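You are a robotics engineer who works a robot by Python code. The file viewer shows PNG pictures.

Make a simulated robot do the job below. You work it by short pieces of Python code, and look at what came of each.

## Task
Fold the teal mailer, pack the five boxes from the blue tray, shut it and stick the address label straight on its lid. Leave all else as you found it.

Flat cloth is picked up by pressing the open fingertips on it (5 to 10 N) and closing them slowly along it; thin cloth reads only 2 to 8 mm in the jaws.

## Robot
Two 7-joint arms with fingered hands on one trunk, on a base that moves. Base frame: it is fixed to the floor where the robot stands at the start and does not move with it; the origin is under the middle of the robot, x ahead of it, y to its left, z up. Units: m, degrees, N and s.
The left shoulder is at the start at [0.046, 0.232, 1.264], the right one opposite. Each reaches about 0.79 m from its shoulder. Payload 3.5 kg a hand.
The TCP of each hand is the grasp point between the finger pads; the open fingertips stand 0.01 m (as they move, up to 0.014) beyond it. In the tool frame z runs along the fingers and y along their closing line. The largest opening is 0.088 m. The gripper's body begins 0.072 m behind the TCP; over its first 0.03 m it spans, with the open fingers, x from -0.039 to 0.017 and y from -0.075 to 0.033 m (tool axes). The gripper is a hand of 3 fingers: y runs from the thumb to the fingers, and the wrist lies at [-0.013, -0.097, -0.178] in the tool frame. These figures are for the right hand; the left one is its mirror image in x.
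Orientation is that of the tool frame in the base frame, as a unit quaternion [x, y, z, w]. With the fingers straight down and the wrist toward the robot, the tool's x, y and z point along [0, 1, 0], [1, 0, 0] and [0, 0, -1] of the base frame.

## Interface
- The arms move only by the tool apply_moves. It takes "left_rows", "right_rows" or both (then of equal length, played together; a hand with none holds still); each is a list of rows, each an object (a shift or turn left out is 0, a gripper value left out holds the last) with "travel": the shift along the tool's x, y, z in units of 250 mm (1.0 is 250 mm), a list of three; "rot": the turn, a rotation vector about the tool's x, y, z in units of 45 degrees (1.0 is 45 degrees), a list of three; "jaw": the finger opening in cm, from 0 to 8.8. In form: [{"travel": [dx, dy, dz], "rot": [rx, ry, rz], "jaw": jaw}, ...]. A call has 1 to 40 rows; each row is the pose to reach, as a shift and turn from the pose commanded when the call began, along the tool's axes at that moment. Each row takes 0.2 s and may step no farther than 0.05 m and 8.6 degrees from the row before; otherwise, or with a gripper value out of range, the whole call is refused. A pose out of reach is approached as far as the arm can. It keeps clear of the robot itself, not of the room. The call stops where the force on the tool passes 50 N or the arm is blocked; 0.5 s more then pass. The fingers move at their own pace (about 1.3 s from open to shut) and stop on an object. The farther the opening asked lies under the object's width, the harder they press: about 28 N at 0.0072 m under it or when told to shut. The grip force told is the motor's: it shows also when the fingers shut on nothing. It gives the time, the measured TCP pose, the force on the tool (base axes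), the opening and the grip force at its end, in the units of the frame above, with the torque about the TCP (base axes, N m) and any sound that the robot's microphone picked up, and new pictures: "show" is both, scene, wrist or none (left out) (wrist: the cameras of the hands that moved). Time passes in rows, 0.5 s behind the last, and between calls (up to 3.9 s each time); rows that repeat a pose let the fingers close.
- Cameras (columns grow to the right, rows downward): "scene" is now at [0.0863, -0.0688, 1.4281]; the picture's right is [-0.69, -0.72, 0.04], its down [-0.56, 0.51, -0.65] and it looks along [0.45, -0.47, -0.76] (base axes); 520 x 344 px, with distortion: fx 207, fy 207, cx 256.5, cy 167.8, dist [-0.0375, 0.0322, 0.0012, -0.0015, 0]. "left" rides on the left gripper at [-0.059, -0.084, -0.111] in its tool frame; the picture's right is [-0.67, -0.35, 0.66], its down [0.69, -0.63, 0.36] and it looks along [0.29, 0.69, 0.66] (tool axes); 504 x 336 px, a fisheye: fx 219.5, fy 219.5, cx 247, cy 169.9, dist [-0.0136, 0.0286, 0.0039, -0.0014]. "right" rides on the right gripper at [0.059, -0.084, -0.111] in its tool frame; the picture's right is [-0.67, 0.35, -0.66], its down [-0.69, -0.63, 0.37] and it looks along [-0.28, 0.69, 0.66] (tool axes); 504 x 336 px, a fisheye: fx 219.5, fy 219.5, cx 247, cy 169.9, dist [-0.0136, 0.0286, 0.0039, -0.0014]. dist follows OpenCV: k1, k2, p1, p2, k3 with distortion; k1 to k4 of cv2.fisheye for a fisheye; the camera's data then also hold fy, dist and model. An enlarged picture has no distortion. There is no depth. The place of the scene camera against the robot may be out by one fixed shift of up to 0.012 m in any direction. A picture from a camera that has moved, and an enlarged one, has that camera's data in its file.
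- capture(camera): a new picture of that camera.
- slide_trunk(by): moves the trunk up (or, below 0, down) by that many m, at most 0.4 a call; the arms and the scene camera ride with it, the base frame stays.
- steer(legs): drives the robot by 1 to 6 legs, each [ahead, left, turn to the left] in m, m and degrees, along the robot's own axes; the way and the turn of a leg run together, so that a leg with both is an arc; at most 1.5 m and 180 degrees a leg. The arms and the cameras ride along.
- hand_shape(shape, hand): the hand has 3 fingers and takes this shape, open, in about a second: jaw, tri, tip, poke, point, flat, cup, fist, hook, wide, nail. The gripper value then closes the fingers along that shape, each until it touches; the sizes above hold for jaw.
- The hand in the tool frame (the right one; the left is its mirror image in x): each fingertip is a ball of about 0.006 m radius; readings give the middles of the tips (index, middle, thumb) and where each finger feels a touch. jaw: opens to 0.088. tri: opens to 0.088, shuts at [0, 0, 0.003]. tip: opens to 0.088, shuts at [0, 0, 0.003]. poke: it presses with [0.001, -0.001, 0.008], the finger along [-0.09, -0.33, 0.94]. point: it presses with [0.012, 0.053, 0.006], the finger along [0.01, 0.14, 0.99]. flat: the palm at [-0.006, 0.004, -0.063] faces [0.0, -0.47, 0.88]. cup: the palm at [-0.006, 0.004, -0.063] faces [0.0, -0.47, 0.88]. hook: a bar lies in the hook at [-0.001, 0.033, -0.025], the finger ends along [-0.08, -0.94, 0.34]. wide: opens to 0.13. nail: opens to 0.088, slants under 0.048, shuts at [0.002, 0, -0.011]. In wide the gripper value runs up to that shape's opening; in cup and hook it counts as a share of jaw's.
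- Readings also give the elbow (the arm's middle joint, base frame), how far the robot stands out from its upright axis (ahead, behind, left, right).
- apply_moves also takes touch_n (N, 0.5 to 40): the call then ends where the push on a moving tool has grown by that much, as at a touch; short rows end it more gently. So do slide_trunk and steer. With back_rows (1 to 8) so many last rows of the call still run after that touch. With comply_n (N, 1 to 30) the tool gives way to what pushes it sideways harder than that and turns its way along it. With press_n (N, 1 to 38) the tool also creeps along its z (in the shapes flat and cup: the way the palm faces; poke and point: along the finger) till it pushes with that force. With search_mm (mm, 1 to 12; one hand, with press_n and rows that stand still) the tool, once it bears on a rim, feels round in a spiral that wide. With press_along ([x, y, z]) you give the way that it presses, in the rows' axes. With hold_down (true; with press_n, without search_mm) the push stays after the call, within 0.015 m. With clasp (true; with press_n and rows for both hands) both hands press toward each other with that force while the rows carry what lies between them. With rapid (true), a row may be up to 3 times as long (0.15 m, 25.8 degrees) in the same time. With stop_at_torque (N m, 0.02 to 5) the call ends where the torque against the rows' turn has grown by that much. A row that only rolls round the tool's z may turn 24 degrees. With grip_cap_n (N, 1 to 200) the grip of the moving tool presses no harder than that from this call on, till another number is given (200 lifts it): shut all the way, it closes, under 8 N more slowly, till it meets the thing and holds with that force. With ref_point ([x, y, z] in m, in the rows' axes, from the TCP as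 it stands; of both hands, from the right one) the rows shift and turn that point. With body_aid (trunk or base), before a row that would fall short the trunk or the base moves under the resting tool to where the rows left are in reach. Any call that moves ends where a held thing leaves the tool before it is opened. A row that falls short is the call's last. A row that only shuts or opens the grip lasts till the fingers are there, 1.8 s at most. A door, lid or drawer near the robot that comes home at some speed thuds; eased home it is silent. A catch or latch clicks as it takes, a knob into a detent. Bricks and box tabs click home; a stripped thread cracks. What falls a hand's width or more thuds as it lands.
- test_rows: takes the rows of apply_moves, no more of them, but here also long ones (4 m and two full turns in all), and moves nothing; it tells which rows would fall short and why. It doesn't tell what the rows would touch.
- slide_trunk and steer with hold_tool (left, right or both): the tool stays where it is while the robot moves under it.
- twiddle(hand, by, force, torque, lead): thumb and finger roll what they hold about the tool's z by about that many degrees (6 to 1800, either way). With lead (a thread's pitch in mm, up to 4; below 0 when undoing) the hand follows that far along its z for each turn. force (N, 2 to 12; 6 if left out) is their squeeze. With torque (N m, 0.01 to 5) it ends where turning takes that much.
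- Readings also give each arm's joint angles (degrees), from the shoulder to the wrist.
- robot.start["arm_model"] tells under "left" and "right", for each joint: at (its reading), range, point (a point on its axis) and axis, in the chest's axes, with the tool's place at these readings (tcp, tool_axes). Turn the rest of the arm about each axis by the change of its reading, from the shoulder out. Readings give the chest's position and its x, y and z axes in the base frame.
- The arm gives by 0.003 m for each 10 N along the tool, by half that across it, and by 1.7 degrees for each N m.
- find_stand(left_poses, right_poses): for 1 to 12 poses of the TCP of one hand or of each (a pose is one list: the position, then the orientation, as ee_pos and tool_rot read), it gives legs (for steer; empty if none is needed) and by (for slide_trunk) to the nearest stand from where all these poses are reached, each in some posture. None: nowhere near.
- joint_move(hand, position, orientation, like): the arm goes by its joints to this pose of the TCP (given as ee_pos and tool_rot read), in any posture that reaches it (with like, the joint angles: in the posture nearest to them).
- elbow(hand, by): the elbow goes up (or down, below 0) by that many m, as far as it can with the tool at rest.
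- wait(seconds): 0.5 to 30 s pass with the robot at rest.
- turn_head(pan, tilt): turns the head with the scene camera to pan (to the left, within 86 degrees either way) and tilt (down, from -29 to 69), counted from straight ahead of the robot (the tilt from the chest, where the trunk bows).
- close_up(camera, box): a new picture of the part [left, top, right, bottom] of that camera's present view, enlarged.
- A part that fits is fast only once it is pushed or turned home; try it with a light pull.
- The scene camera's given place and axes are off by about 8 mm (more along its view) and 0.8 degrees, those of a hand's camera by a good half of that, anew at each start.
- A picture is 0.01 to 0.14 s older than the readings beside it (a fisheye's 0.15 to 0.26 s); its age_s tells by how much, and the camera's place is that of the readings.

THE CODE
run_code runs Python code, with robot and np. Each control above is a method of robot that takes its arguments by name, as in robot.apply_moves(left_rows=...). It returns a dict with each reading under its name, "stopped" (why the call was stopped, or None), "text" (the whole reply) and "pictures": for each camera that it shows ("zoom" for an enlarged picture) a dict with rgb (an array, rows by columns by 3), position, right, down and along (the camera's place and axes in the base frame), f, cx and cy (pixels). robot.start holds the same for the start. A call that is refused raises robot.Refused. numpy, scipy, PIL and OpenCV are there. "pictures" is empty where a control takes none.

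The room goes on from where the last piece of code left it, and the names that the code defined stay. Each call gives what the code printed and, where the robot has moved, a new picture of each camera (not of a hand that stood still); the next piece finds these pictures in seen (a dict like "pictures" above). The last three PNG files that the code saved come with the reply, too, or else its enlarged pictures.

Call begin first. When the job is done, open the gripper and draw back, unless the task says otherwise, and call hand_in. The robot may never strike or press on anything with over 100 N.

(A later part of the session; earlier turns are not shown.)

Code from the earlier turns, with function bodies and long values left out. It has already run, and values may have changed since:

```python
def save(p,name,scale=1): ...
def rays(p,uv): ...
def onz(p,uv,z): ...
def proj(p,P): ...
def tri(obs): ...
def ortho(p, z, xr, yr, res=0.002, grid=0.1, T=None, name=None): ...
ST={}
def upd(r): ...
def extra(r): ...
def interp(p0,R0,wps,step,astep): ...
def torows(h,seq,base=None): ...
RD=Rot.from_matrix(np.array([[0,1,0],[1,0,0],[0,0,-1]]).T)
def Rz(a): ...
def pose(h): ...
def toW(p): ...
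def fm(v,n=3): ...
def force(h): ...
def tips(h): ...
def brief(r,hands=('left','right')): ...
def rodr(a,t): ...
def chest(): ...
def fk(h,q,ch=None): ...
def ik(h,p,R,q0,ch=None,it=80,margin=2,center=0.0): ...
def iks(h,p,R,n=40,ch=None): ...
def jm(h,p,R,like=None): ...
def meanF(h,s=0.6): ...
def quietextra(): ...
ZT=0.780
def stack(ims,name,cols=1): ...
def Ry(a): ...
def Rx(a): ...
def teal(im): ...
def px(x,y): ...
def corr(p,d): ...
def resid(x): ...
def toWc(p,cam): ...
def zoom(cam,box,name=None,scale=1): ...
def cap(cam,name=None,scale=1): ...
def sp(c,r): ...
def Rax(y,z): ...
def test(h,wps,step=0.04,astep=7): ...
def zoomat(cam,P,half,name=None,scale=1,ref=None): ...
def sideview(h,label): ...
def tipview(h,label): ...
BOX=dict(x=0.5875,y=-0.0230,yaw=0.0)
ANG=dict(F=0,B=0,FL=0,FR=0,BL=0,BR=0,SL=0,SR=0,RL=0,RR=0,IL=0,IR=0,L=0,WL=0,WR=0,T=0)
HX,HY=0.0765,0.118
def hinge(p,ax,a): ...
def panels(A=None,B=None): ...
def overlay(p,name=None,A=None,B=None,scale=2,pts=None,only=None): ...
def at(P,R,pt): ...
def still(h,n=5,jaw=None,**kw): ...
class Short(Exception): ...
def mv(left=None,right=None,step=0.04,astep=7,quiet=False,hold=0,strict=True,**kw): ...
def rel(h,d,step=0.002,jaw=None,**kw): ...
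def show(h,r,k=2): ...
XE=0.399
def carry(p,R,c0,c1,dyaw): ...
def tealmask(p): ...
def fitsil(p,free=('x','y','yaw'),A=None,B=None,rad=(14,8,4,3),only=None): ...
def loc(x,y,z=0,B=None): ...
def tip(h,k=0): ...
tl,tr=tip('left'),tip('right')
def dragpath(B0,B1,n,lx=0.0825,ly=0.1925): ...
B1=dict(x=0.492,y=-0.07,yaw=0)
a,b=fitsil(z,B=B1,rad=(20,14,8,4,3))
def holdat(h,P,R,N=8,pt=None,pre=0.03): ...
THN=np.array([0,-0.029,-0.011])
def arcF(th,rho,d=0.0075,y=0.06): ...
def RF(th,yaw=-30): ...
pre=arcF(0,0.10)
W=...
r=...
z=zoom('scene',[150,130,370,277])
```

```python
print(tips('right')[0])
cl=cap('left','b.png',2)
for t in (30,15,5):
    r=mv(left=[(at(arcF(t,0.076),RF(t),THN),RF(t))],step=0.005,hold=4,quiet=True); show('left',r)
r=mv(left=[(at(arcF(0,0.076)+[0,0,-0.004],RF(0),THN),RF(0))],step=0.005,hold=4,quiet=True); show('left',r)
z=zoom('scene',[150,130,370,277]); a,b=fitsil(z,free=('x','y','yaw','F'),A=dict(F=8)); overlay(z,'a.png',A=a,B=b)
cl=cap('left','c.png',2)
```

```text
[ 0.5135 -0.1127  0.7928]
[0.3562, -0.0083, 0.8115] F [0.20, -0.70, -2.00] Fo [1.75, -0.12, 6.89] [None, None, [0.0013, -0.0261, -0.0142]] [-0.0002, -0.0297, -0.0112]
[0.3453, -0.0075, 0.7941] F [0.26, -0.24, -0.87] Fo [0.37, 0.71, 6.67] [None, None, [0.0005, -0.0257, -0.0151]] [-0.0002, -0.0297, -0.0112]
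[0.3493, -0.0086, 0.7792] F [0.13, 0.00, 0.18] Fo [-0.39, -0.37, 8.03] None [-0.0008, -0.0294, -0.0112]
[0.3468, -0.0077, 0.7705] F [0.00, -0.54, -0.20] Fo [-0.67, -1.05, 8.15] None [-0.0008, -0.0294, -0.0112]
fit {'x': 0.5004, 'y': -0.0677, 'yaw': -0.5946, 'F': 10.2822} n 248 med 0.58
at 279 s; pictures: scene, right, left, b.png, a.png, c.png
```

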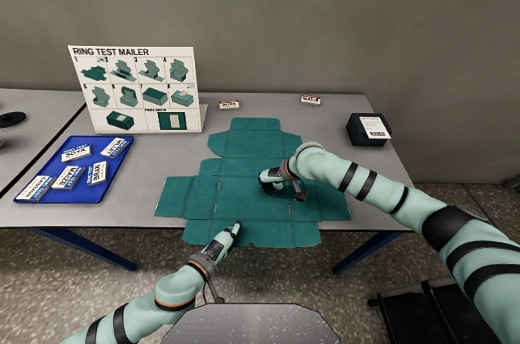

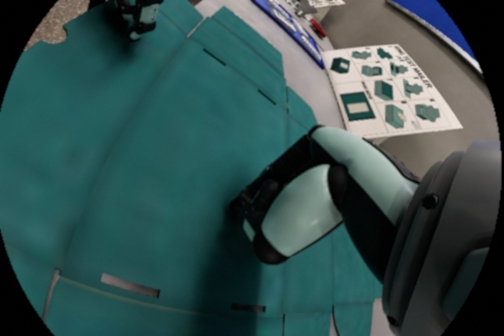

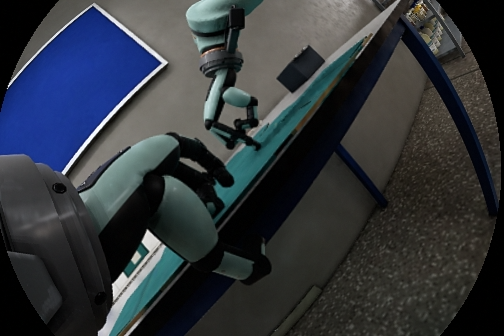

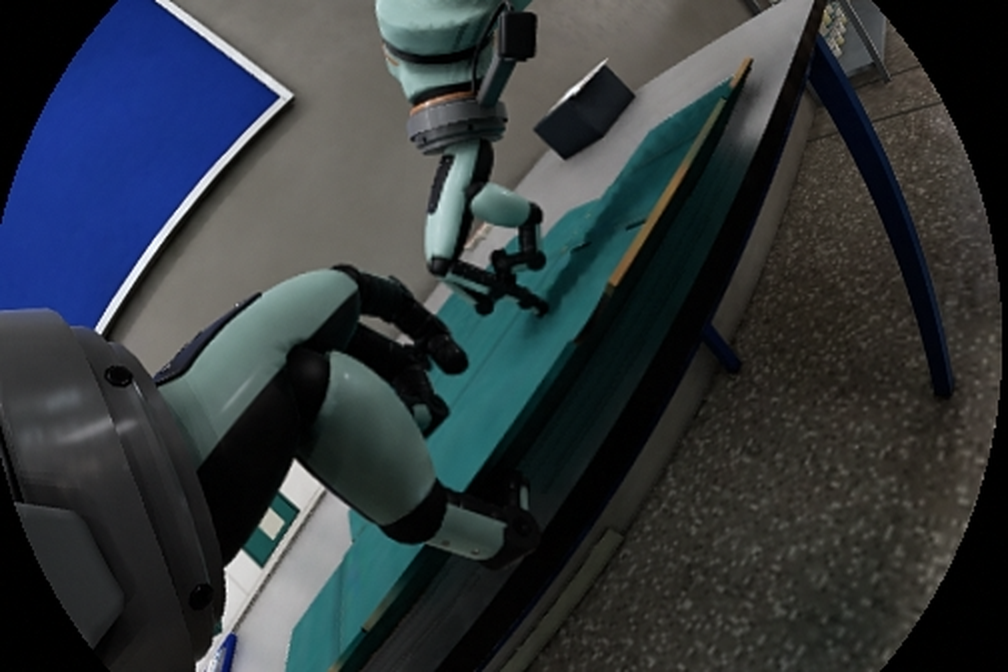

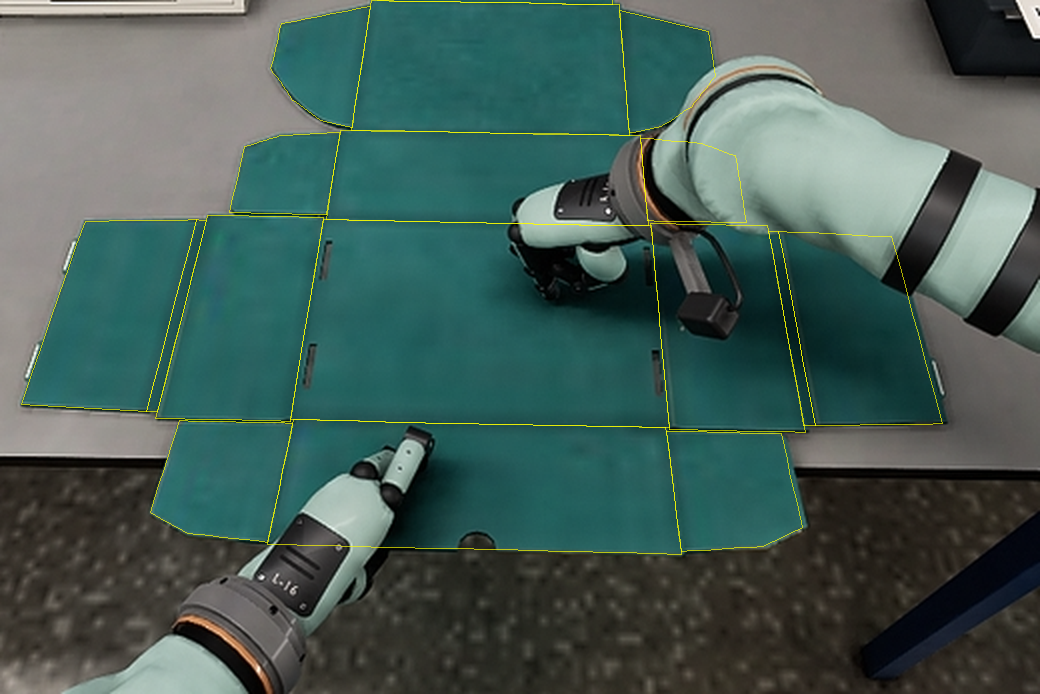

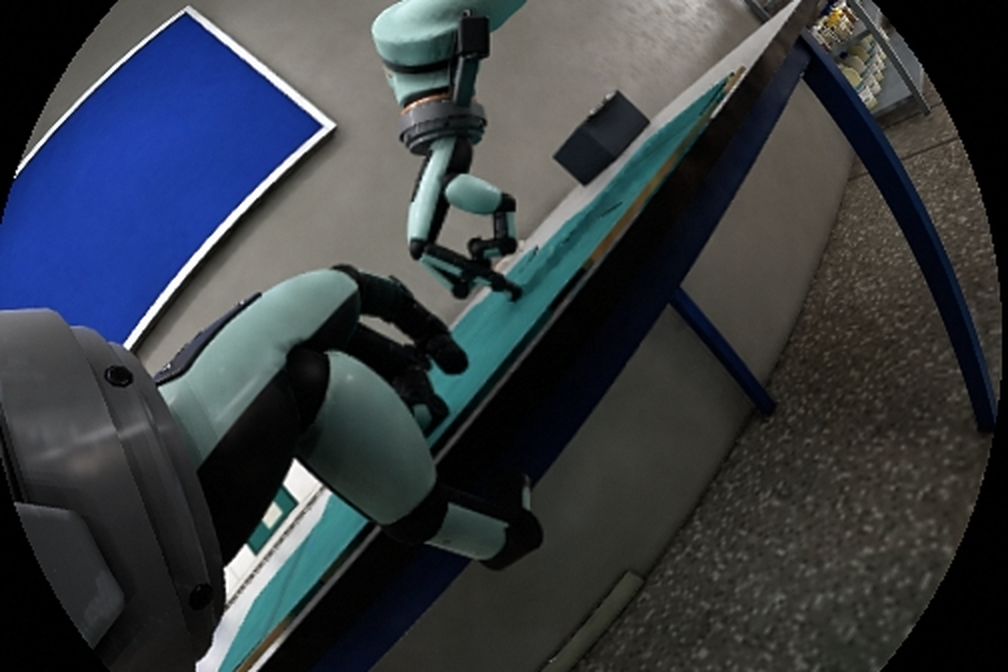

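```python
BOX.update(b); ANG['F']=10
_panels0=panels
def panels(A=None,B=None):
    out=_panels0(A,B); B={**BOX,**(B or {})}
    if B.get('pitch',0):
        T=hinge(loc(B.get('px',HX),0,0.001,B),Rz(B['yaw']).apply([0,1,0]),B['pitch'])
        out={n:(T@M,P@T[:3,:3].T+T[:3,3]) for n,(M,P) in out.items()}
    return out
def seg(a,b,r0,r1=None,n=None):
    a=np.array(a,float);b=np.array(b,float);r1=r0 if r1 is None else r1
    n=n or int(np.linalg.norm(b-a)/(0.6*min(r0,r1)))+2
    return np.c_[np.linspace(a,b,n),np.linspace(r0,r1,n)]
JW=[0.4,2.5,5.0,8.8]
JAWM=dict(ip=[(0.023,0.030),(0.032,0.030),(0.038,0.032),(0.041,0.033)],id=[(0.016,0.009),(0.026,0.009),(0.036,0.010),(0.048,0.012)],it=[(0.0086,-0.003),(0.0174,-0.003),(0.0305,-0.002),(0.0483,-0.002)],
 mp=[(0.034,0.026),(0.042,0.028),(0.049,0.031),(0.054,0.035)],md=[(0.023,0.004),(0.033,0.006),(0.043,0.008),(0.055,0.011)],mt=[(0.0085,-0.003),(0.018,-0.0035),(0.0307,-0.003),(0.05,-0.003)],
 t1=[(-0.027,0.043),(-0.032,0.043),(-0.036,0.044),(-0.035,0.045)],t2=[(-0.016,0.014),(-0.026,0.014),(-0.037,0.015),(-0.045,0.017)],tt=[(-0.009,-0.002),(-0.0188,-0.003),(-0.031,-0.003),(-0.0497,-0.001)])
CURL=dict(mp=(0.028,0.025),md=(0.004,0.025),mt=(-0.003,0.039))
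SH={'poke':dict(ip=(0.018,0.030),id=(0.011,0.009),it=(0.003,-0.003),mp=(0.033,0.025),md=(0.010,0.022),mt=(-0.003,0.036),t1=(-0.031,0.045),t2=(-0.009,0.024),tt=(0.001,0.032)),
 'point':dict(ip=(0.045,0.036),id=(0.052,0.015),it=(0.053,0.0),**CURL,t1=(-0.014,0.045),t2=(0.009,0.026),tt=(0.026,0.023)),
 'nail':dict(ip=(0.050,0.038),id=(0.043,0.017),it=(0.029,0.010),**CURL,t1=(-0.036,0.046),t2=(-0.046,0.019),tt=(-0.029,0.011))}
def handsph(h,shape,w=None):
    s=1 if h=='left' else -1
    d=SH[shape] if shape in SH else {k:(np.interp(w,JW,[a[0] for a in v]),np.interp(w,JW,[a[1] for a in v])) for k,v in JAWM.items()}
    P=lambda x,k:(s*x,d[k][0],-d[k][1]) if isinstance(k,str) else (s*x,k[0],-k[1])
    xi=-0.012 if shape=='point' else (-0.005 if shape=='jaw' else -0.002)
    o={}
    o['index']=np.vstack([seg(P(-0.008,(0.027,0.069)),P(xi-0.001,'ip'),0.0075,0.0065),seg(P(xi-0.001,'ip'),P(xi,'id'),0.0065),seg(P(xi,'id'),P(xi,'it'),0.006)])
    o['middle']=np.vstack([seg(P(0.012,(0.027,0.069)),P(0.01,'mp'),0.0075,0.0065),seg(P(0.01,'mp'),P(0.009,'md'),0.0065),seg(P(0.009,'md'),P(0.009,'mt'),0.006)])
    o['thumb']=np.vstack([seg(P(-0.004,(-0.024,0.075)),P(-0.003,'t1'),0.013,0.010),seg(P(-0.003,'t1'),P(0,'t2'),0.008,0.007),seg(P(0,'t2'),P(0,'tt'),0.0065)])
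    o['palm']=np.vstack([seg(P(x,(0.022,0.073)),P(x+0.006,(-0.04,0.102)),0.009,0.013) for x in(-0.008,0.003,0.014)])
    ax=np.array([0,-0.6,-0.8]);c=np.array(P(0.013,(-0.052,0.118)));e1=np.array([1,0,0]);e2=np.cross(ax,e1)
    ring=np.array([np.r_[c+0.028*(np.cos(t)*e1+np.sin(t)*e2),0.010] for t in np.linspace(0,6.28,16)])
    o['wrist']=np.vstack([ring,seg(c+ax*0.03,P(0.013,(-0.097,0.178)),0.036,0.045)])
    o['cam']=np.vstack([seg(P(-0.02,(-0.075,0.14)),P(-0.062,(-0.091,0.118)),0.008),[np.r_[P(-0.062,(-0.091,0.118)),0.02]]])
    return o
def world(h,p,R,shape,w=None,q=None):
    o={k:np.c_[p+R.apply(v[:,:3]),v[:,3]] for k,v in handsph(h,shape,w).items()}
    if q is not None:
        x,Rm,pts,axs=fk(h,q); pts=pts+(p-x)
        o['fore']=seg(pts[5],pts[3],0.043,0.055); o['upper']=seg(pts[3],pts[1],0.055)
    return o
def polyd(S,M,P):
    n=M[:3,2];Q=(S[:,:3]-M[:3,3])@M[:3,:3];V=((P-M[:3,3])@M[:3,:3])[:,:2]
    d2=np.full(len(S),9.0);sg=[]
    for i in range(len(V)):
        a,b=V[i],V[(i+1)%len(V)];ab=b-a;t=np.clip(((Q[:,:2]-a)@ab)/(ab@ab),0,1)
        d2=np.minimum(d2,np.linalg.norm(Q[:,:2]-a-t[:,None]*ab,axis=1)); sg.append(ab[0]*(Q[:,1]-a[1])-ab[1]*(Q[:,0]-a[0]))
    sg=np.array(sg);ins=(sg>=0).all(0)|(sg<=0).all(0);d2[ins]=0
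    return (np.hypot(d2,Q[:,2])-S[:,3]-0.001).min()
def clear(o,A=None,B=None,lim=0.012,other=None):
    res=[];PP=panels(A,B)
    for k,S in o.items():
        for n,(M,P) in PP.items():
            d=polyd(S,M,P)
            if d<lim: res.append((d,k,n))
        dx=np.maximum(XE-S[:,0],0);dz=np.maximum(np.maximum(S[:,2]-ZT,ZT-0.03-S[:,2]),0);d=(np.hypot(dx,dz)-S[:,3]).min()
        if d<lim: res.append((d,k,'table'))
        d=(np.linalg.norm(S[:,:3]-np.clip(S[:,:3],[-0.15,-1.5,0],[0.31,-0.67,0.9]),axis=1)-S[:,3]).min()
        if d<0.04: res.append((d,k,'CART'))
        d=(np.linalg.norm(S[:,:3]-np.clip(S[:,:3],[0.785,0.14,0.7],[1.0,0.58,1.06]),axis=1)-S[:,3]).min()
        if d<0.025: res.append((d,k,'SHEET'))
        d=(np.linalg.norm(S[:,:3]-np.clip(S[:,:3],[0.68,-0.57,0.7],[0.85,-0.435,0.855]),axis=1)-S[:,3]).min()
        if d<0.025: res.append((d,k,'DISP'))
        if other:
            for k2,S2 in other.items():
                d=(np.linalg.norm(S[:,None,:3]-S2[None,:,:3],axis=2)-S[:,None,3]-S2[None,:,3]).min()
                if d<0.02: res.append((d,k,'o-'+k2))
    return ' '.join('%s/%s:%.0f'%(k,n,d*1000) for d,k,n in sorted(res))
def now(h,shape=None,w=None):
    shape=shape or ST[h+'_shape']; return world(h,*pose(h),shape,ST[h+'_width']*100 if w is None else w,ST[h+'_joint angles'])
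def plan(h,W,shape,AB=None,other=None,lim=0.012,q0=None):
    q=np.array(ST[h+'_joint angles'] if q0 is None else q0,float); p0,R0=pose(h)
    if q0 is not None: p0,R0=W[0][0],W[0][1]
    for i,w in enumerate(W):
        for p,R,_ in interp(p0,R0,[w],0.04,10): q,e=ik(h,p,R,q,center=0.15)
        p0,R0=w[0],w[1]; A,B=(AB[i] if isinstance(AB,list) else AB) if AB is not None else (None,None)
        o=world(h,w[0],w[1],shape,w[2] if len(w)>2 else None,q)
        print(i,fm(w[0]),'e%.3f'%e,fm(q,0),'elb',fm(fk(h,q)[2][3],2),clear(o,A,B,lim,other))
    return o
Rh=Rz(80)*RD
oR=plan('right',[(at(loc(0.105,-0.085,0.008),Rh,tip('right')),Rh)]*3,'poke',[(dict(B=a,F=19),dict(pitch=a)) for a in(0,50,65)],lim=0.03)
def arcBase(a,F,rho=0.074,y=0.0,d=0.0075):
    t=np.radians(a);u=np.radians(a+F)
    return loc(HX-2*HX*np.cos(t)-rho*np.cos(u)-d*np.sin(u),y,0.001+2*HX*np.sin(t)+rho*np.sin(u)-d*np.cos(u))
al=[0,15,30,45,65]
WB=[(at(arcBase(a,19,y=0.02),RF(a+19),THN),RF(a+19),4.5) for a in al]
plan('left',WB,'nail',[(dict(B=a,F=19),dict(pitch=a)) for a in al],other=oR);
```

```text
0 [0.605, -0.157, 0.791] e0.000 [61, 29, -49, 56, 109, -72, -38] elb [0.35, -0.38, 1.01] index/B:-0 index/table:2 index/base:21 middle/B:24 index/BR:25 thumb/B:26 middle/table:26 thumb/table:28
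1 [0.605, -0.157, 0.791] e0.000 [61, 29, -49, 56, 109, -72, -38] elb [0.35, -0.38, 1.01] index/B:-0 index/table:2 index/base:21 middle/B:24 index/BR:25 cam/SR:25 fore/FR:25 thumb/B:26 middle/table:26 thumb/table:28
2 [0.605, -0.157, 0.791] e0.000 [61, 29, -49, 56, 109, -72, -38] elb [0.35, -0.38, 1.01] cam/SR:-10 fore/FR:-3 index/B:-0 cam/FR:1 index/table:2 cam/RR:15 fore/IR:20 fore/SR:21 index/base:21 cam/IR:22 fore/RR:22 middle/B:24 index/BR:25 thumb/B:26 middle/table:26 thumb/table:28
0 [0.378, -0.061, 0.803] e0.000 [9, 29, -56, 126, -13, -57, 64] elb [0.11, 0.29, 0.88] thumb/F:0
1 [0.390, -0.062, 0.859] e0.000 [15, 27, -51, 134, 6, -74, 59] elb [0.14, 0.28, 0.87] thumb/F:0
2 [0.417, -0.062, 0.910] e0.000 [23, 21, -43, 136, 25, -91, 58] elb [0.18, 0.25, 0.88] thumb/F:0
3 [0.457, -0.062, 0.952] e0.000 [33, 17, -34, 132, 41, -104, 59] elb [0.24, 0.22, 0.90] thumb/F:0
4 [0.524, -0.063, 0.990] e0.000 [47, 16, -26, 119, 54, -108, 59] elb [0.30, 0.20, 0.94] thumb/F:0
at 279 s; pictures: none, as the robot has not moved
```

```python
for x,y,yaw,lean in[(0.12,-0.08,80,-10),(0.115,-0.085,75,-15),(0.13,-0.085,80,0)]:
    Rh=Ry(lean)*Rz(yaw)*RD; Rh=Ry(-lean)*Rz(yaw)*RD
    print(x,y,yaw,lean,Rh.apply([0,0,-1]))
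    oR=plan('right',[(at(loc(x,y,0.008),Rh,tip('right')),Rh)]*2,'poke',[(dict(B=a,F=19),dict(pitch=a)) for a in(58,65)],lim=0.02)
```

```text
0.12 -0.08 80 -10 [0.1736 0.     0.9848]
0 [0.620, -0.152, 0.791] e0.000 [72, 10, -14, 18, 92, -92, -47] elb [0.37, -0.29, 1.05] fore/FR:-7 index/B:0 index/table:2
1 [0.620, -0.152, 0.791] e0.000 [71, 9, -6, 18, 84, -94, -47] elb [0.37, -0.28, 1.05] fore/FR:-24 index/B:0 index/table:2
0.115 -0.085 75 -15 [ 0.2588 -0.      0.9659]
0 [0.615, -0.157, 0.791] e0.001 [74, 10, -12, 14, 90, -93, -42] elb [0.38, -0.28, 1.06] fore/FR:-2 index/B:0 index/table:2
1 [0.615, -0.157, 0.791] e0.001 [74, 8, 1, 14, 78, -94, -43] elb [0.38, -0.28, 1.06] fore/FR:-18 index/B:0 index/table:2
0.13 -0.085 80 0 [0. 0. 1.]
0 [0.630, -0.157, 0.791] e0.000 [65, 23, -46, 43, 110, -74, -45] elb [0.36, -0.35, 1.02] index/B:-0 index/table:2 fore/FR:5
1 [0.630, -0.157, 0.791] e0.000 [65, 23, -46, 43, 110, -74, -45] elb [0.36, -0.35, 1.02] fore/FR:-7 index/B:-0 index/table:2 cam/SR:13
at 279 s; pictures: none, as the robot has not moved
```

```python
r=rel('right',[0,0,0.025],step=0.01,quiet=True)
Rh=Rz(80)*RD
r=mv(right=[(at(loc(0.122,-0.085,0.035),Rh,tip('right')),Rh)],quiet=True)
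r=upd(robot.elbow(hand='right',by=0.07)); brief(r,('right',))
r=holdat('right',loc(0.122,-0.085,0.002),Rh,N=14,pre=0.02)
print(clear(now('right'),dict(B=60,F=19),dict(pitch=60),lim=0.02))
def WBs(al,F=None): return [(at(arcBase(a,np.interp(a,[0,5,20],[10,14,18]),y=0.02),RF(a+19),THN),RF(a+19),4.5) for a in al]
r=mv(left=[(at(arcF(0,0.075,y=0.02)+[0,0,-0.003],RF(0),THN),RF(0))],step=0.01,quiet=True)
for al in([0,4,8],[12,16,20],[25,30,35]):
    r=mv(left=WBs(al),step=0.008,hold=4,quiet=True); show('left',r)
z=zoom('scene',[140,90,400,263]); overlay(z,'a.png',A=dict(B=35,F=18),B=dict(pitch=35))
```

```text
t 282.1 stopped: None
  right p [0.6234, -0.1531, 0.8186] y [0.17, 0.99, 0.00] z [0.00, 0.00, -1.00] F [-0.1, -0.5, 0.3] T [-0.02, 0.02, 0.01] w 0.0 g 0.2 q [80, 34, -84, 54, 140, -56, -49] elb [0.38, -0.38, 1.10]
t 286.4 stopped: None
  right p [0.6235, -0.1549, 0.7919] y [0.17, 0.99, 0.01] z [0.00, 0.01, -1.00] F [0.6, -1.4, 12.8] T [0.05, 0.04, 0.00] w 0.0 g 0.0 q [76, 31, -81, 48, 138, -57, -53] elb [0.38, -0.37, 1.07]
   >> left_mean force: [0.01, -0.14, -0.03]
   >> right_mean force: [1.32, 0.63, 13.23]
   >> right_still pressing with: 14
   >> right_touch: [[0.0036, 0.0017, 0.0083], -, -]
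index/B:1 index/table:3 fore/FR:18 cam/SR:18
[0.3544, -0.0461, 0.8212] F [-0.82, 0.10, -0.85] Fo [-2.15, -2.03, 15.03] [None, None, [-0.0006, -0.0254, -0.015]] [-0.0008, -0.0294, -0.0112]
[0.3710, -0.0478, 0.8749] F [-0.60, 0.65, -1.34] Fo [-3.03, -4.42, 15.08] [None, None, [0.0018, -0.0252, -0.0145]] [-0.0001, -0.0282, -0.0109]
[0.4026, -0.0467, 0.9215] F [-0.40, 0.25, -1.17] Fo [-2.05, -3.78, 13.37] [None, None, [0.0024, -0.0249, -0.0127]] [-0.0001, -0.0282, -0.0109]
at 296 s; pictures: scene, right, left, a.png
```

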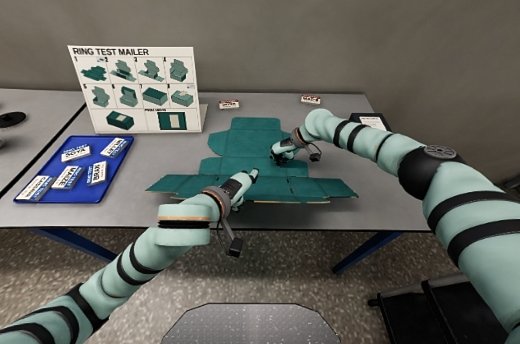

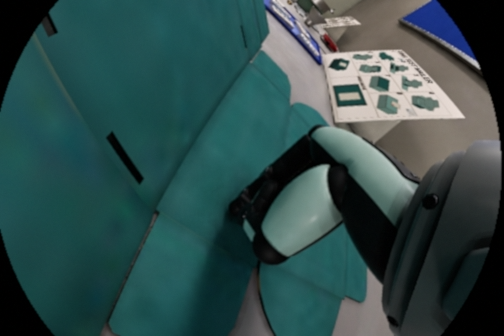

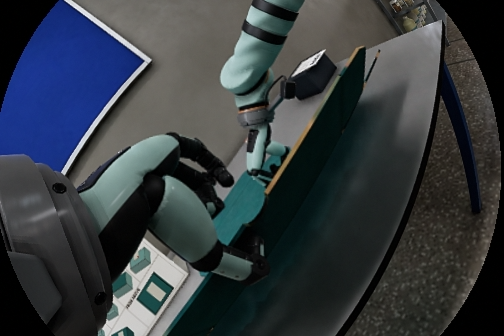

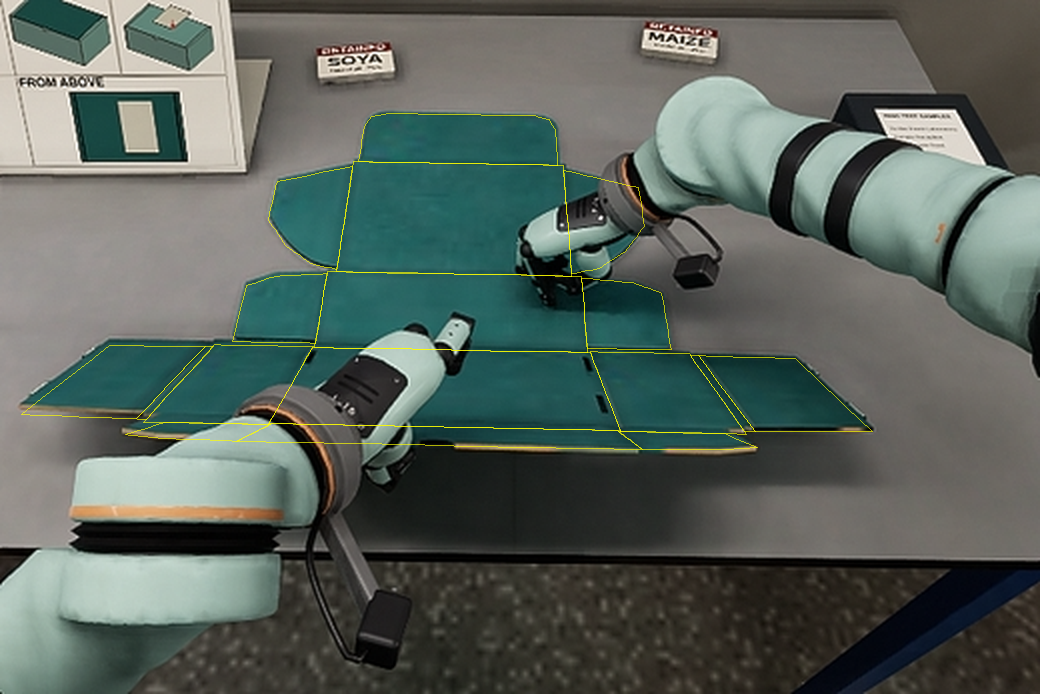

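```python
for al in([40,45,50],[55,60,63]):
    r=mv(left=WBs(al),step=0.008,hold=4,quiet=True); show('left',r)
z=zoom('scene',[140,90,400,263]); overlay(z,'a.png',A=dict(B=63,F=18),B=dict(pitch=63))
cap('right','b.png',1.6)
r=mv(left=[(at(arcBase(a,f,y=0.02),RF(a+19),THN),RF(a+19)) for a,f in[(55,16),(45,13),(38,11)]],step=0.008,hold=4,quiet=True); show('left',r)
r=mv(left=[(at(arcBase(a,f,y=0.02),RF(a+19),THN),RF(a+19)) for a,f in[(30,10),(22,10)]],step=0.008,hold=4,quiet=True); show('left',r)
z=zoom('scene',[140,90,400,263]); overlay(z,'c.png',A=dict(B=28,F=10),B=dict(pitch=28))
```

```text
[0.4430, -0.0467, 0.9648] F [-0.79, 0.10, -0.83] Fo [0.65, -2.50, 14.16] [None, None, [0.0018, -0.0237, -0.0115]] [-0.0008, -0.0291, -0.0108]
[0.4875, -0.0468, 0.9882] F [-1.13, -0.54, 0.02] Fo [2.65, 4.38, 13.05] [None, None, [0.0025, -0.0235, -0.0106]] [-0.0008, -0.0291, -0.0108]
[0.4043, -0.0480, 0.9270] F [-0.09, 0.21, -0.02] Fo [-2.23, -0.45, 14.59] [None, None, [0.0024, -0.0242, -0.0116]] [0.0007, -0.0289, -0.0115]
[0.3689, -0.0467, 0.8710] F [0.22, -0.26, 0.06] Fo [-2.37, -1.43, 14.12] None [0.0007, -0.0289, -0.0115]
at 310 s; pictures: scene, right, left, a.png, b.png, c.png
```

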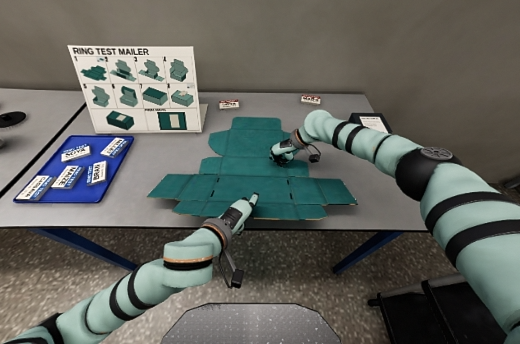

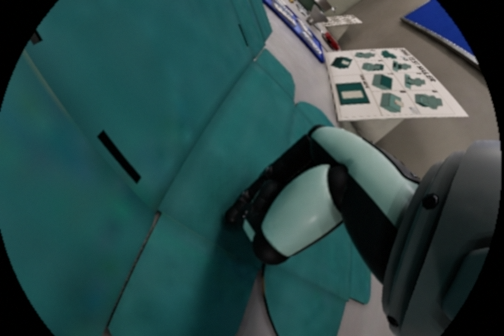

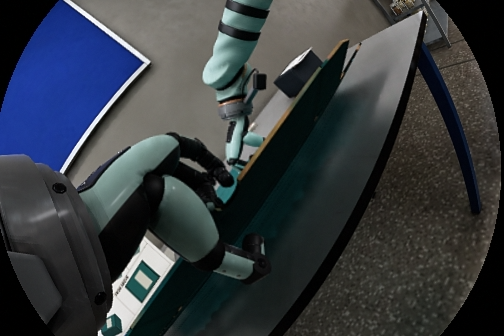

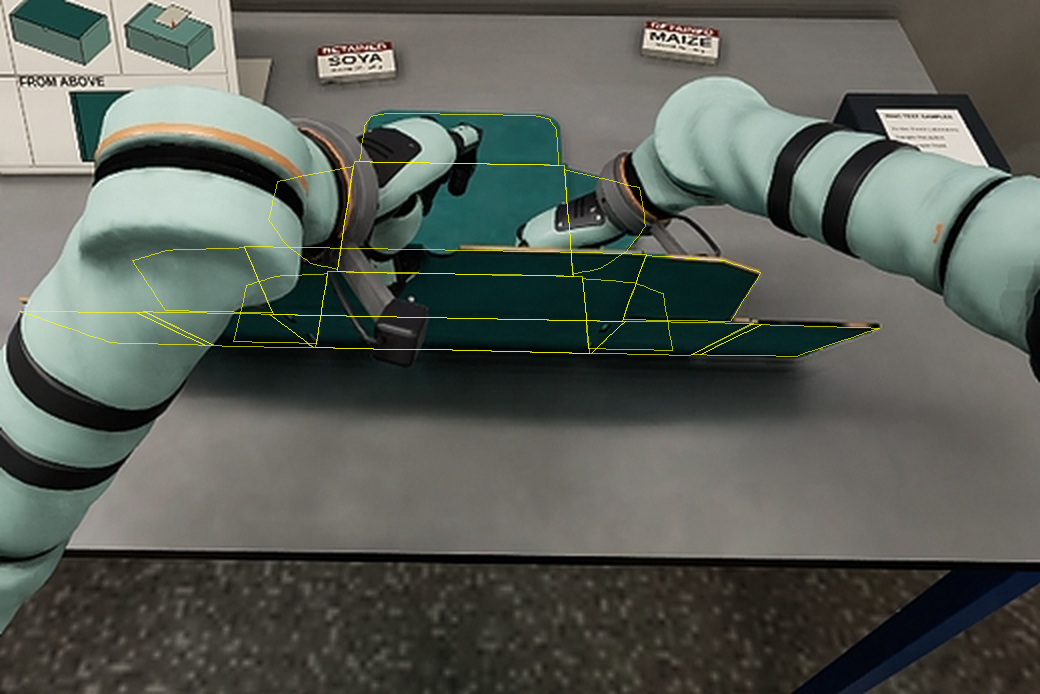

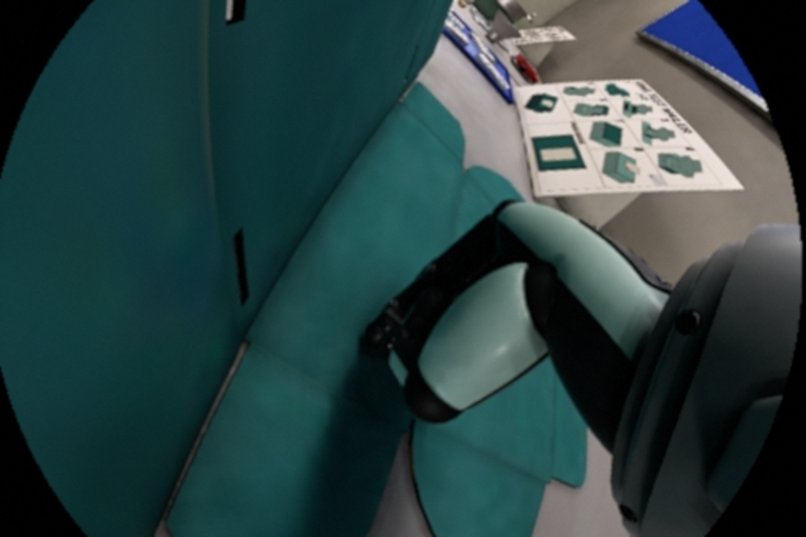

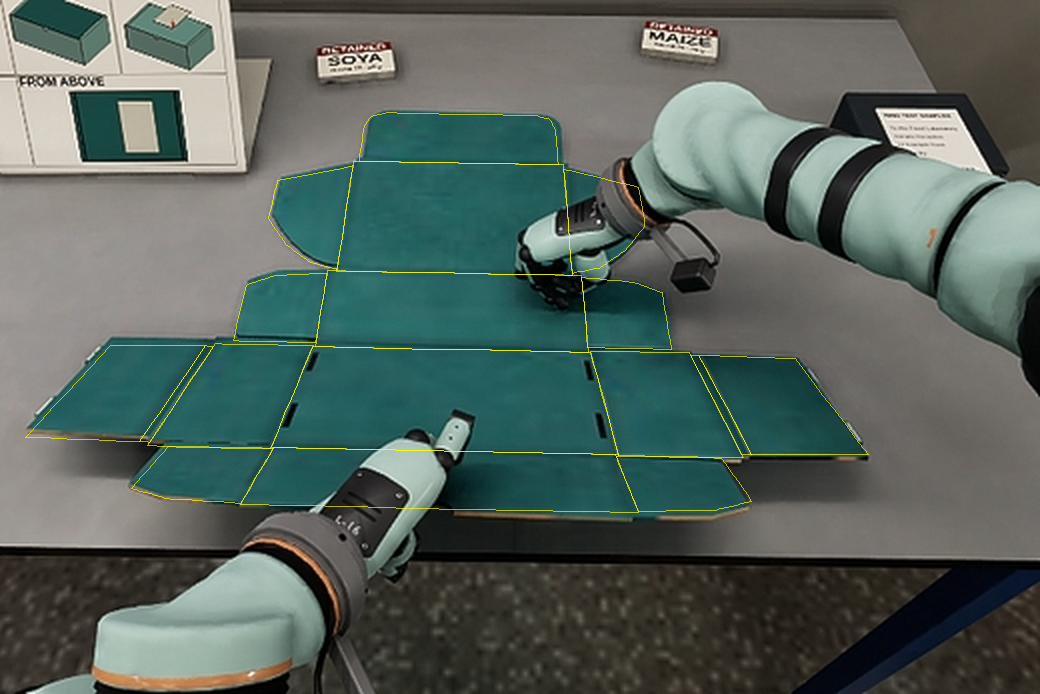

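```python
p,R=pose('left')
r=mv(left=[(p+[-0.03,0.012,-0.012],R),(p+[-0.05,0.12,0.05],R),([0.42,0.2,0.96],Rz(-20)*RD)],step=0.02,quiet=True)
r=rel('right',[0,0,0.10],step=0.02,quiet=True)
Rh=Rz(25)*RD
def onbase(x,y,a,d):
    t=np.radians(a); return loc(HX-(HX-x)*np.cos(t)+d*np.sin(t),y,0.001+(HX-x)*np.sin(t)+d*np.cos(t))
tr=tip('right')
W=[(at(onbase(-0.025,-0.03,28,0.06),Rh,tr),Rh)]+[(at(onbase(-0.025,-0.03,a,0.008),Rh,tr),Rh) for a in(30,20,10,3)]
oR=plan('right',W,'poke',[(dict(B=28,F=10),dict(pitch=min(a,28))) for a in(28,30,20,10,3)])
for th in(60,100,125): print(th,clear(oR,dict(B=th,L=4),lim=0.03))
z=zoom('scene',[140,90,400,263]); a,b=fitsil(z,free=('x','y','yaw','pitch','B','F'),A=dict(B=28),B=dict(pitch=28)); overlay(z,'a.png',A=a,B=b)
```

```text
t 311.0 stopped: None
  left p [0.3606, -0.0253, 0.8766] y [0.78, -0.45, 0.43] z [0.38, -0.21, -0.90] F [1.4, 0.1, 0.1] T [-0.01, 0.00, 0.01] w 0.0446 g 0.0 q [-4, 18, -38, 144, 14, -74, 34] elb [0.04, 0.24, 0.86]
   >> left hand out of reach, approached as far as the arm can: row 4 (row 4: joint 4 at its end (1 is at the shoulder); short by 0.007 m and 0.0 degrees)
   >> right_still pressing with: 14
   >> right_touch: [[0.0059, -0.0097, 0.0035], -, -]
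Traceback (most recent call last):
  File "code48", line 3, in <module>
    r=mv(left=[(p+[-0.03,0.012,-0.012],R),(p+[-0.05,0.12,0.05],R),([0.42,0.2,0.96],Rz(-20)*RD)],step=0.02,quiet=True)
  File "code27", line 16, in mv
    brief(r,tuple(seqs)); raise Short(r['stopped'] or 'fell short')
                          ^^^^^^^^^^^^^^^^^^^^^^^^^^^^^^^^^^^^^^^^^
Short: fell short
at 311 s; pictures: scene, left
```

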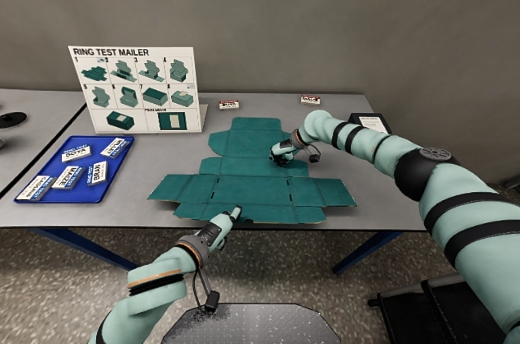

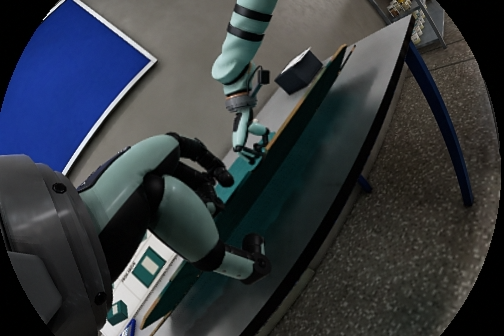

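```python
print(tips('left'),tips('right'),ST['right_fingertips'])
AB=(dict(B=28,F=10),dict(pitch=28))
print(clear(now('left'),*AB,lim=0.03))
p,R=pose('left')
W=[(p+[0.0,0.0,0.025],Rz(-35)*Ry(-15)*RD),(p+[0.005,0.01,0.06],Rz(-45)*Ry(-5)*RD),([0.45,0.08,0.98],Rz(-40)*RD),([0.48,0.2,0.98],Rz(-30)*RD)]
plan('left',W,'nail',AB,lim=0.03); print(test('left',W))
```

```text
[[ 0.3789 -0.0358  0.899 ]
 [ 0.3468 -0.0095  0.91  ]
 [ 0.3341 -0.0091  0.8744]] [[ 0.6171 -0.1659  0.7905]
 [ 0.6298 -0.1604  0.8262]
 [ 0.6179 -0.1573  0.8225]] [[0.0043, -0.0105, -0.0029], [-0.0072, -0.0029, -0.0386], [0.005, -0.0019, -0.0349]]
index/F:-6 middle/F:-1
0 [0.361, -0.025, 0.902] e0.037 [17, 25, -39, 142, 40, -103, 56] elb [0.15, 0.27, 0.87] index/F:9 middle/F:19
1 [0.366, -0.015, 0.937] e0.028 [51, 50, -51, 142, 69, -96, 77] elb [0.29, 0.35, 1.02] 
2 [0.450, 0.080, 0.980] e0.000 [60, 72, -47, 132, 89, -76, 57] elb [0.27, 0.41, 1.13] 
3 [0.480, 0.200, 0.980] e0.000 [48, 90, -40, 124, 95, -61, 39] elb [0.19, 0.45, 1.17] 
left hand would fall short: row 1, 2, 3, 4, 5, 6, 7, 8, 9, 10, 11, 12, 13 (row 1: joint 4 at its end (1 is at the shoulder); short by 0.01 m and 5.0 degrees; another posture of the arm reaches the last pose; with body_aid the robot looks for a place from which the rows are in reach)
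left fingertips at the last pose, as now bent (base frame): [[0.536, -0.038, 0.99], [0.523, -0.008, 1.018], [0.502, 0.009, 0.99]]
at 311 s; pictures: scene
```

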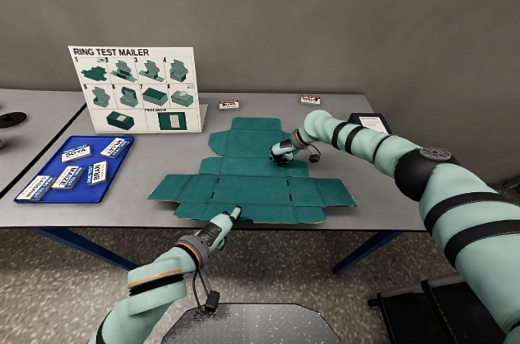

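```python
W=[(p+[0.012,-0.025,0.028],R),(p+[0.035,-0.035,0.06],R),([0.47,-0.02,0.98],Rz(-35)*Ry(-12)*RD),([0.50,0.2,0.98],Rz(-30)*RD)]
plan('left',W,'nail',AB,lim=0.03,other=now('right')); t=test('left',W); print(t)
if 'every row' in t:
    r=mv(left=W,step=0.025)
    r=rel('right',[0,0,0.10],step=0.02,quiet=True)
    z=zoom('scene',[140,90,400,263]); a,b=fitsil(z,free=('x','y','yaw','pitch','B','F'),A=dict(B=28),B=dict(pitch=28)); overlay(z,'a.png',A=a,B=b)
```

```text
0 [0.373, -0.050, 0.905] e0.014 [9, 17, -43, 142, 17, -87, 47] elb [0.11, 0.24, 0.86] middle/F:19 index/F:19 thumb/F:24
1 [0.396, -0.060, 0.937] e0.006 [20, 17, -42, 142, 25, -98, 57] elb [0.17, 0.23, 0.87] thumb/F:24
2 [0.470, -0.020, 0.980] e0.000 [39, 18, -21, 130, 68, -120, 59] elb [0.27, 0.23, 0.92] 
3 [0.500, 0.200, 0.980] e0.000 [32, 49, 1, 119, 98, -113, 43] elb [0.23, 0.38, 0.99] 
every row is in reach
left fingertips at the last pose, as now bent (base frame): [[0.554, -0.046, 0.99], [0.541, -0.016, 1.018], [0.52, 0.001, 0.99]]
t 315.6 stopped: None
  left p [0.4988, 0.2015, 0.9795] y [0.87, -0.49, 0.00] z [-0.00, -0.00, -1.00] F [0.3, -0.4, 0.2] T [-0.01, 0.02, 0.01] w 0.0446 g 0.3 q [32, 37, 9, 120, 100, -130, 46] elb [0.24, 0.33, 0.95]
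   >> right_still pressing with: 14
   >> right_touch: [[0.0068, -0.0106, 0.003], -, -]
fit {'x': 0.5042, 'y': -0.0668, 'yaw': -1.3384, 'pitch': 25.3205, 'B': 25.1625, 'F': 6.0443} n 283 med 0.49
at 317 s; pictures: scene, right, left, a.png
```

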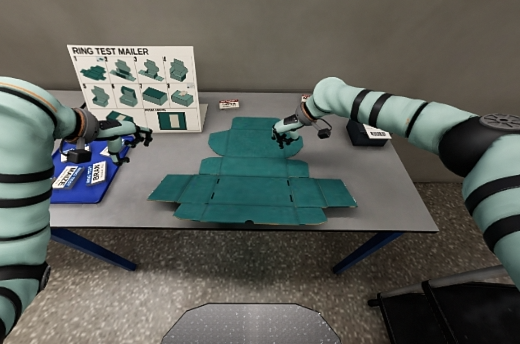

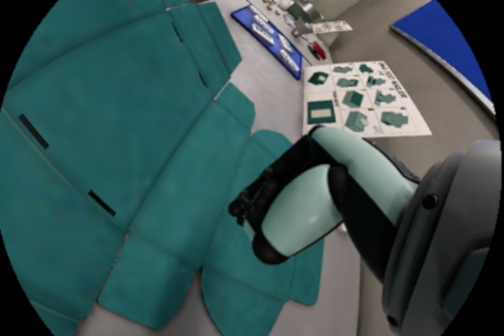

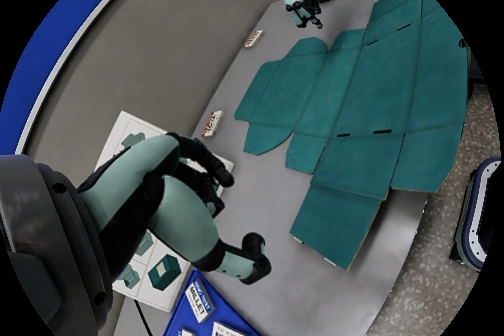

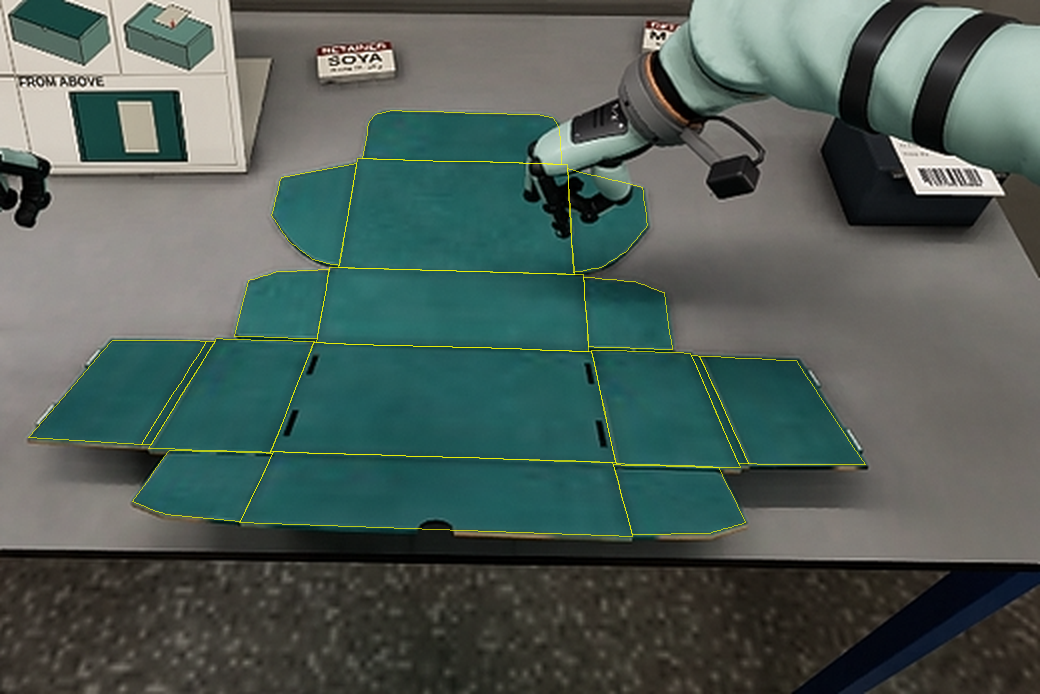

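```python
BOX.update(x=b['x'],y=b['y'],yaw=b['yaw']); ANG['F']=8; ANG['B']=25
r=upd(robot.steer(legs=[[0.05,0,0]])); print(chest()[0])
Rh=Rz(25)*Ry(-19)*RD
def onbase(x,y,a,d):
    t=np.radians(a); return loc(HX-(HX-x)*np.cos(t)+d*np.sin(t),y,0.001+(HX-x)*np.sin(t)+d*np.cos(t))
tr=tip('right'); print(tr)
W=[(at(onbase(-0.02,-0.02,25,0.07),Rh,tr),Rh)]+[(at(onbase(-0.02,-0.02,a,0.008),Rh,tr),Rh) for a in(28,20,10,3)]
oR=plan('right',W,'poke',[(dict(B=25,F=8),dict(pitch=min(a,25))) for a in(28,28,20,10,3)])
for th in(60,100,130): print(th,clear(oR,dict(B=th,L=4),lim=0.03))
r=mv(right=W[:1],quiet=True); r=mv(right=W[1:],step=0.005)
r=mv(right=[(at(loc(-0.02,-0.02,0.002),Rh,tr),Rh)],step=0.002,touch_n=3,quiet=True)
def press(h,N,n=8,**kw):
    return still(h,n,press_n=N,hold_down=True,press_along=[float(x) for x in pose(h)[1].inv().apply([0,0,-1])],**kw)
r=press('right',11)
z=zoom('scene',[140,70,400,243]); a,b=fitsil(z,free=('x','y','yaw','B','F','L'),A=dict(B=25),rad=(20,14,8,4,3)); overlay(z,'a.png',A=a,B=b)
```

```text
[ 0.0909 -0.0721  1.1555]
[ 0.0019 -0.001   0.0027]
0 [0.523, -0.089, 0.888] e0.000 [60, 43, -72, 127, 33, -86, 101] elb [0.38, -0.45, 1.03] 
1 [0.500, -0.088, 0.836] e0.000 [52, 41, -75, 125, 22, -84, 101] elb [0.35, -0.45, 0.99] index/base:8 cam/F:9
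2 [0.493, -0.088, 0.824] e0.000 [49, 40, -75, 124, 19, -83, 100] elb [0.35, -0.45, 0.98] index/base:3
3 [0.487, -0.088, 0.809] e0.000 [47, 39, -76, 122, 15, -82, 99] elb [0.34, -0.45, 0.97] index/base:3
4 [0.485, -0.088, 0.797] e0.000 [45, 38, -76, 121, 13, -80, 99] elb [0.33, -0.45, 0.96] index/base:2 index/table:9
60 index/base:7 index/table:9 thumb/base:28 thumb/table:30
100 index/base:7 index/table:9 thumb/base:28 thumb/table:30
130 middle/L:-2 palm/L:-2 index/L:4 index/base:7 index/table:9 wrist/L:12 middle/B:12 wrist/T:15 fore/T:17 wrist/WR:20 fore/L:24 thumb/base:28 fore/WR:28 index/B:29 thumb/table:30
t 325.8 stopped: None
  right p [0.4865, -0.0868, 0.7978] y [0.86, 0.40, 0.33] z [0.30, 0.14, -0.94] F [0.9, -1.0, 1.2] T [-0.03, -0.03, 0.00] w 0.0 g 0.0 q [55, 40, -86, 121, 15, -83, 111] elb [0.36, -0.44, 1.00]
t 329.7 stopped: None
  right p [0.4843, -0.0879, 0.7907] y [0.85, 0.40, 0.34] z [0.31, 0.14, -0.94] F [-0.5, 0.6, 11.3] T [0.04, -0.05, -0.02] w 0.0 g 0.0 q [54, 39, -86, 120, 13, -81, 111] elb [0.36, -0.44, 0.99]
   >> left_mean force: [-0.14, 0.28, -0.02]
   >> right_mean force: [-1.18, 0.51, 9.77]
   >> right_still pressing with: 11
   >> right_touch: [[0.0042, 0.004, 0.0094], -, -]
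fit {'x': 0.5023, 'y': -0.067, 'yaw': -1.436, 'B': 25.3667, 'F': 11.5314, 'L': -2.3701} n 222 med 0.49
at 330 s; pictures: scene, right, left, a.png
```

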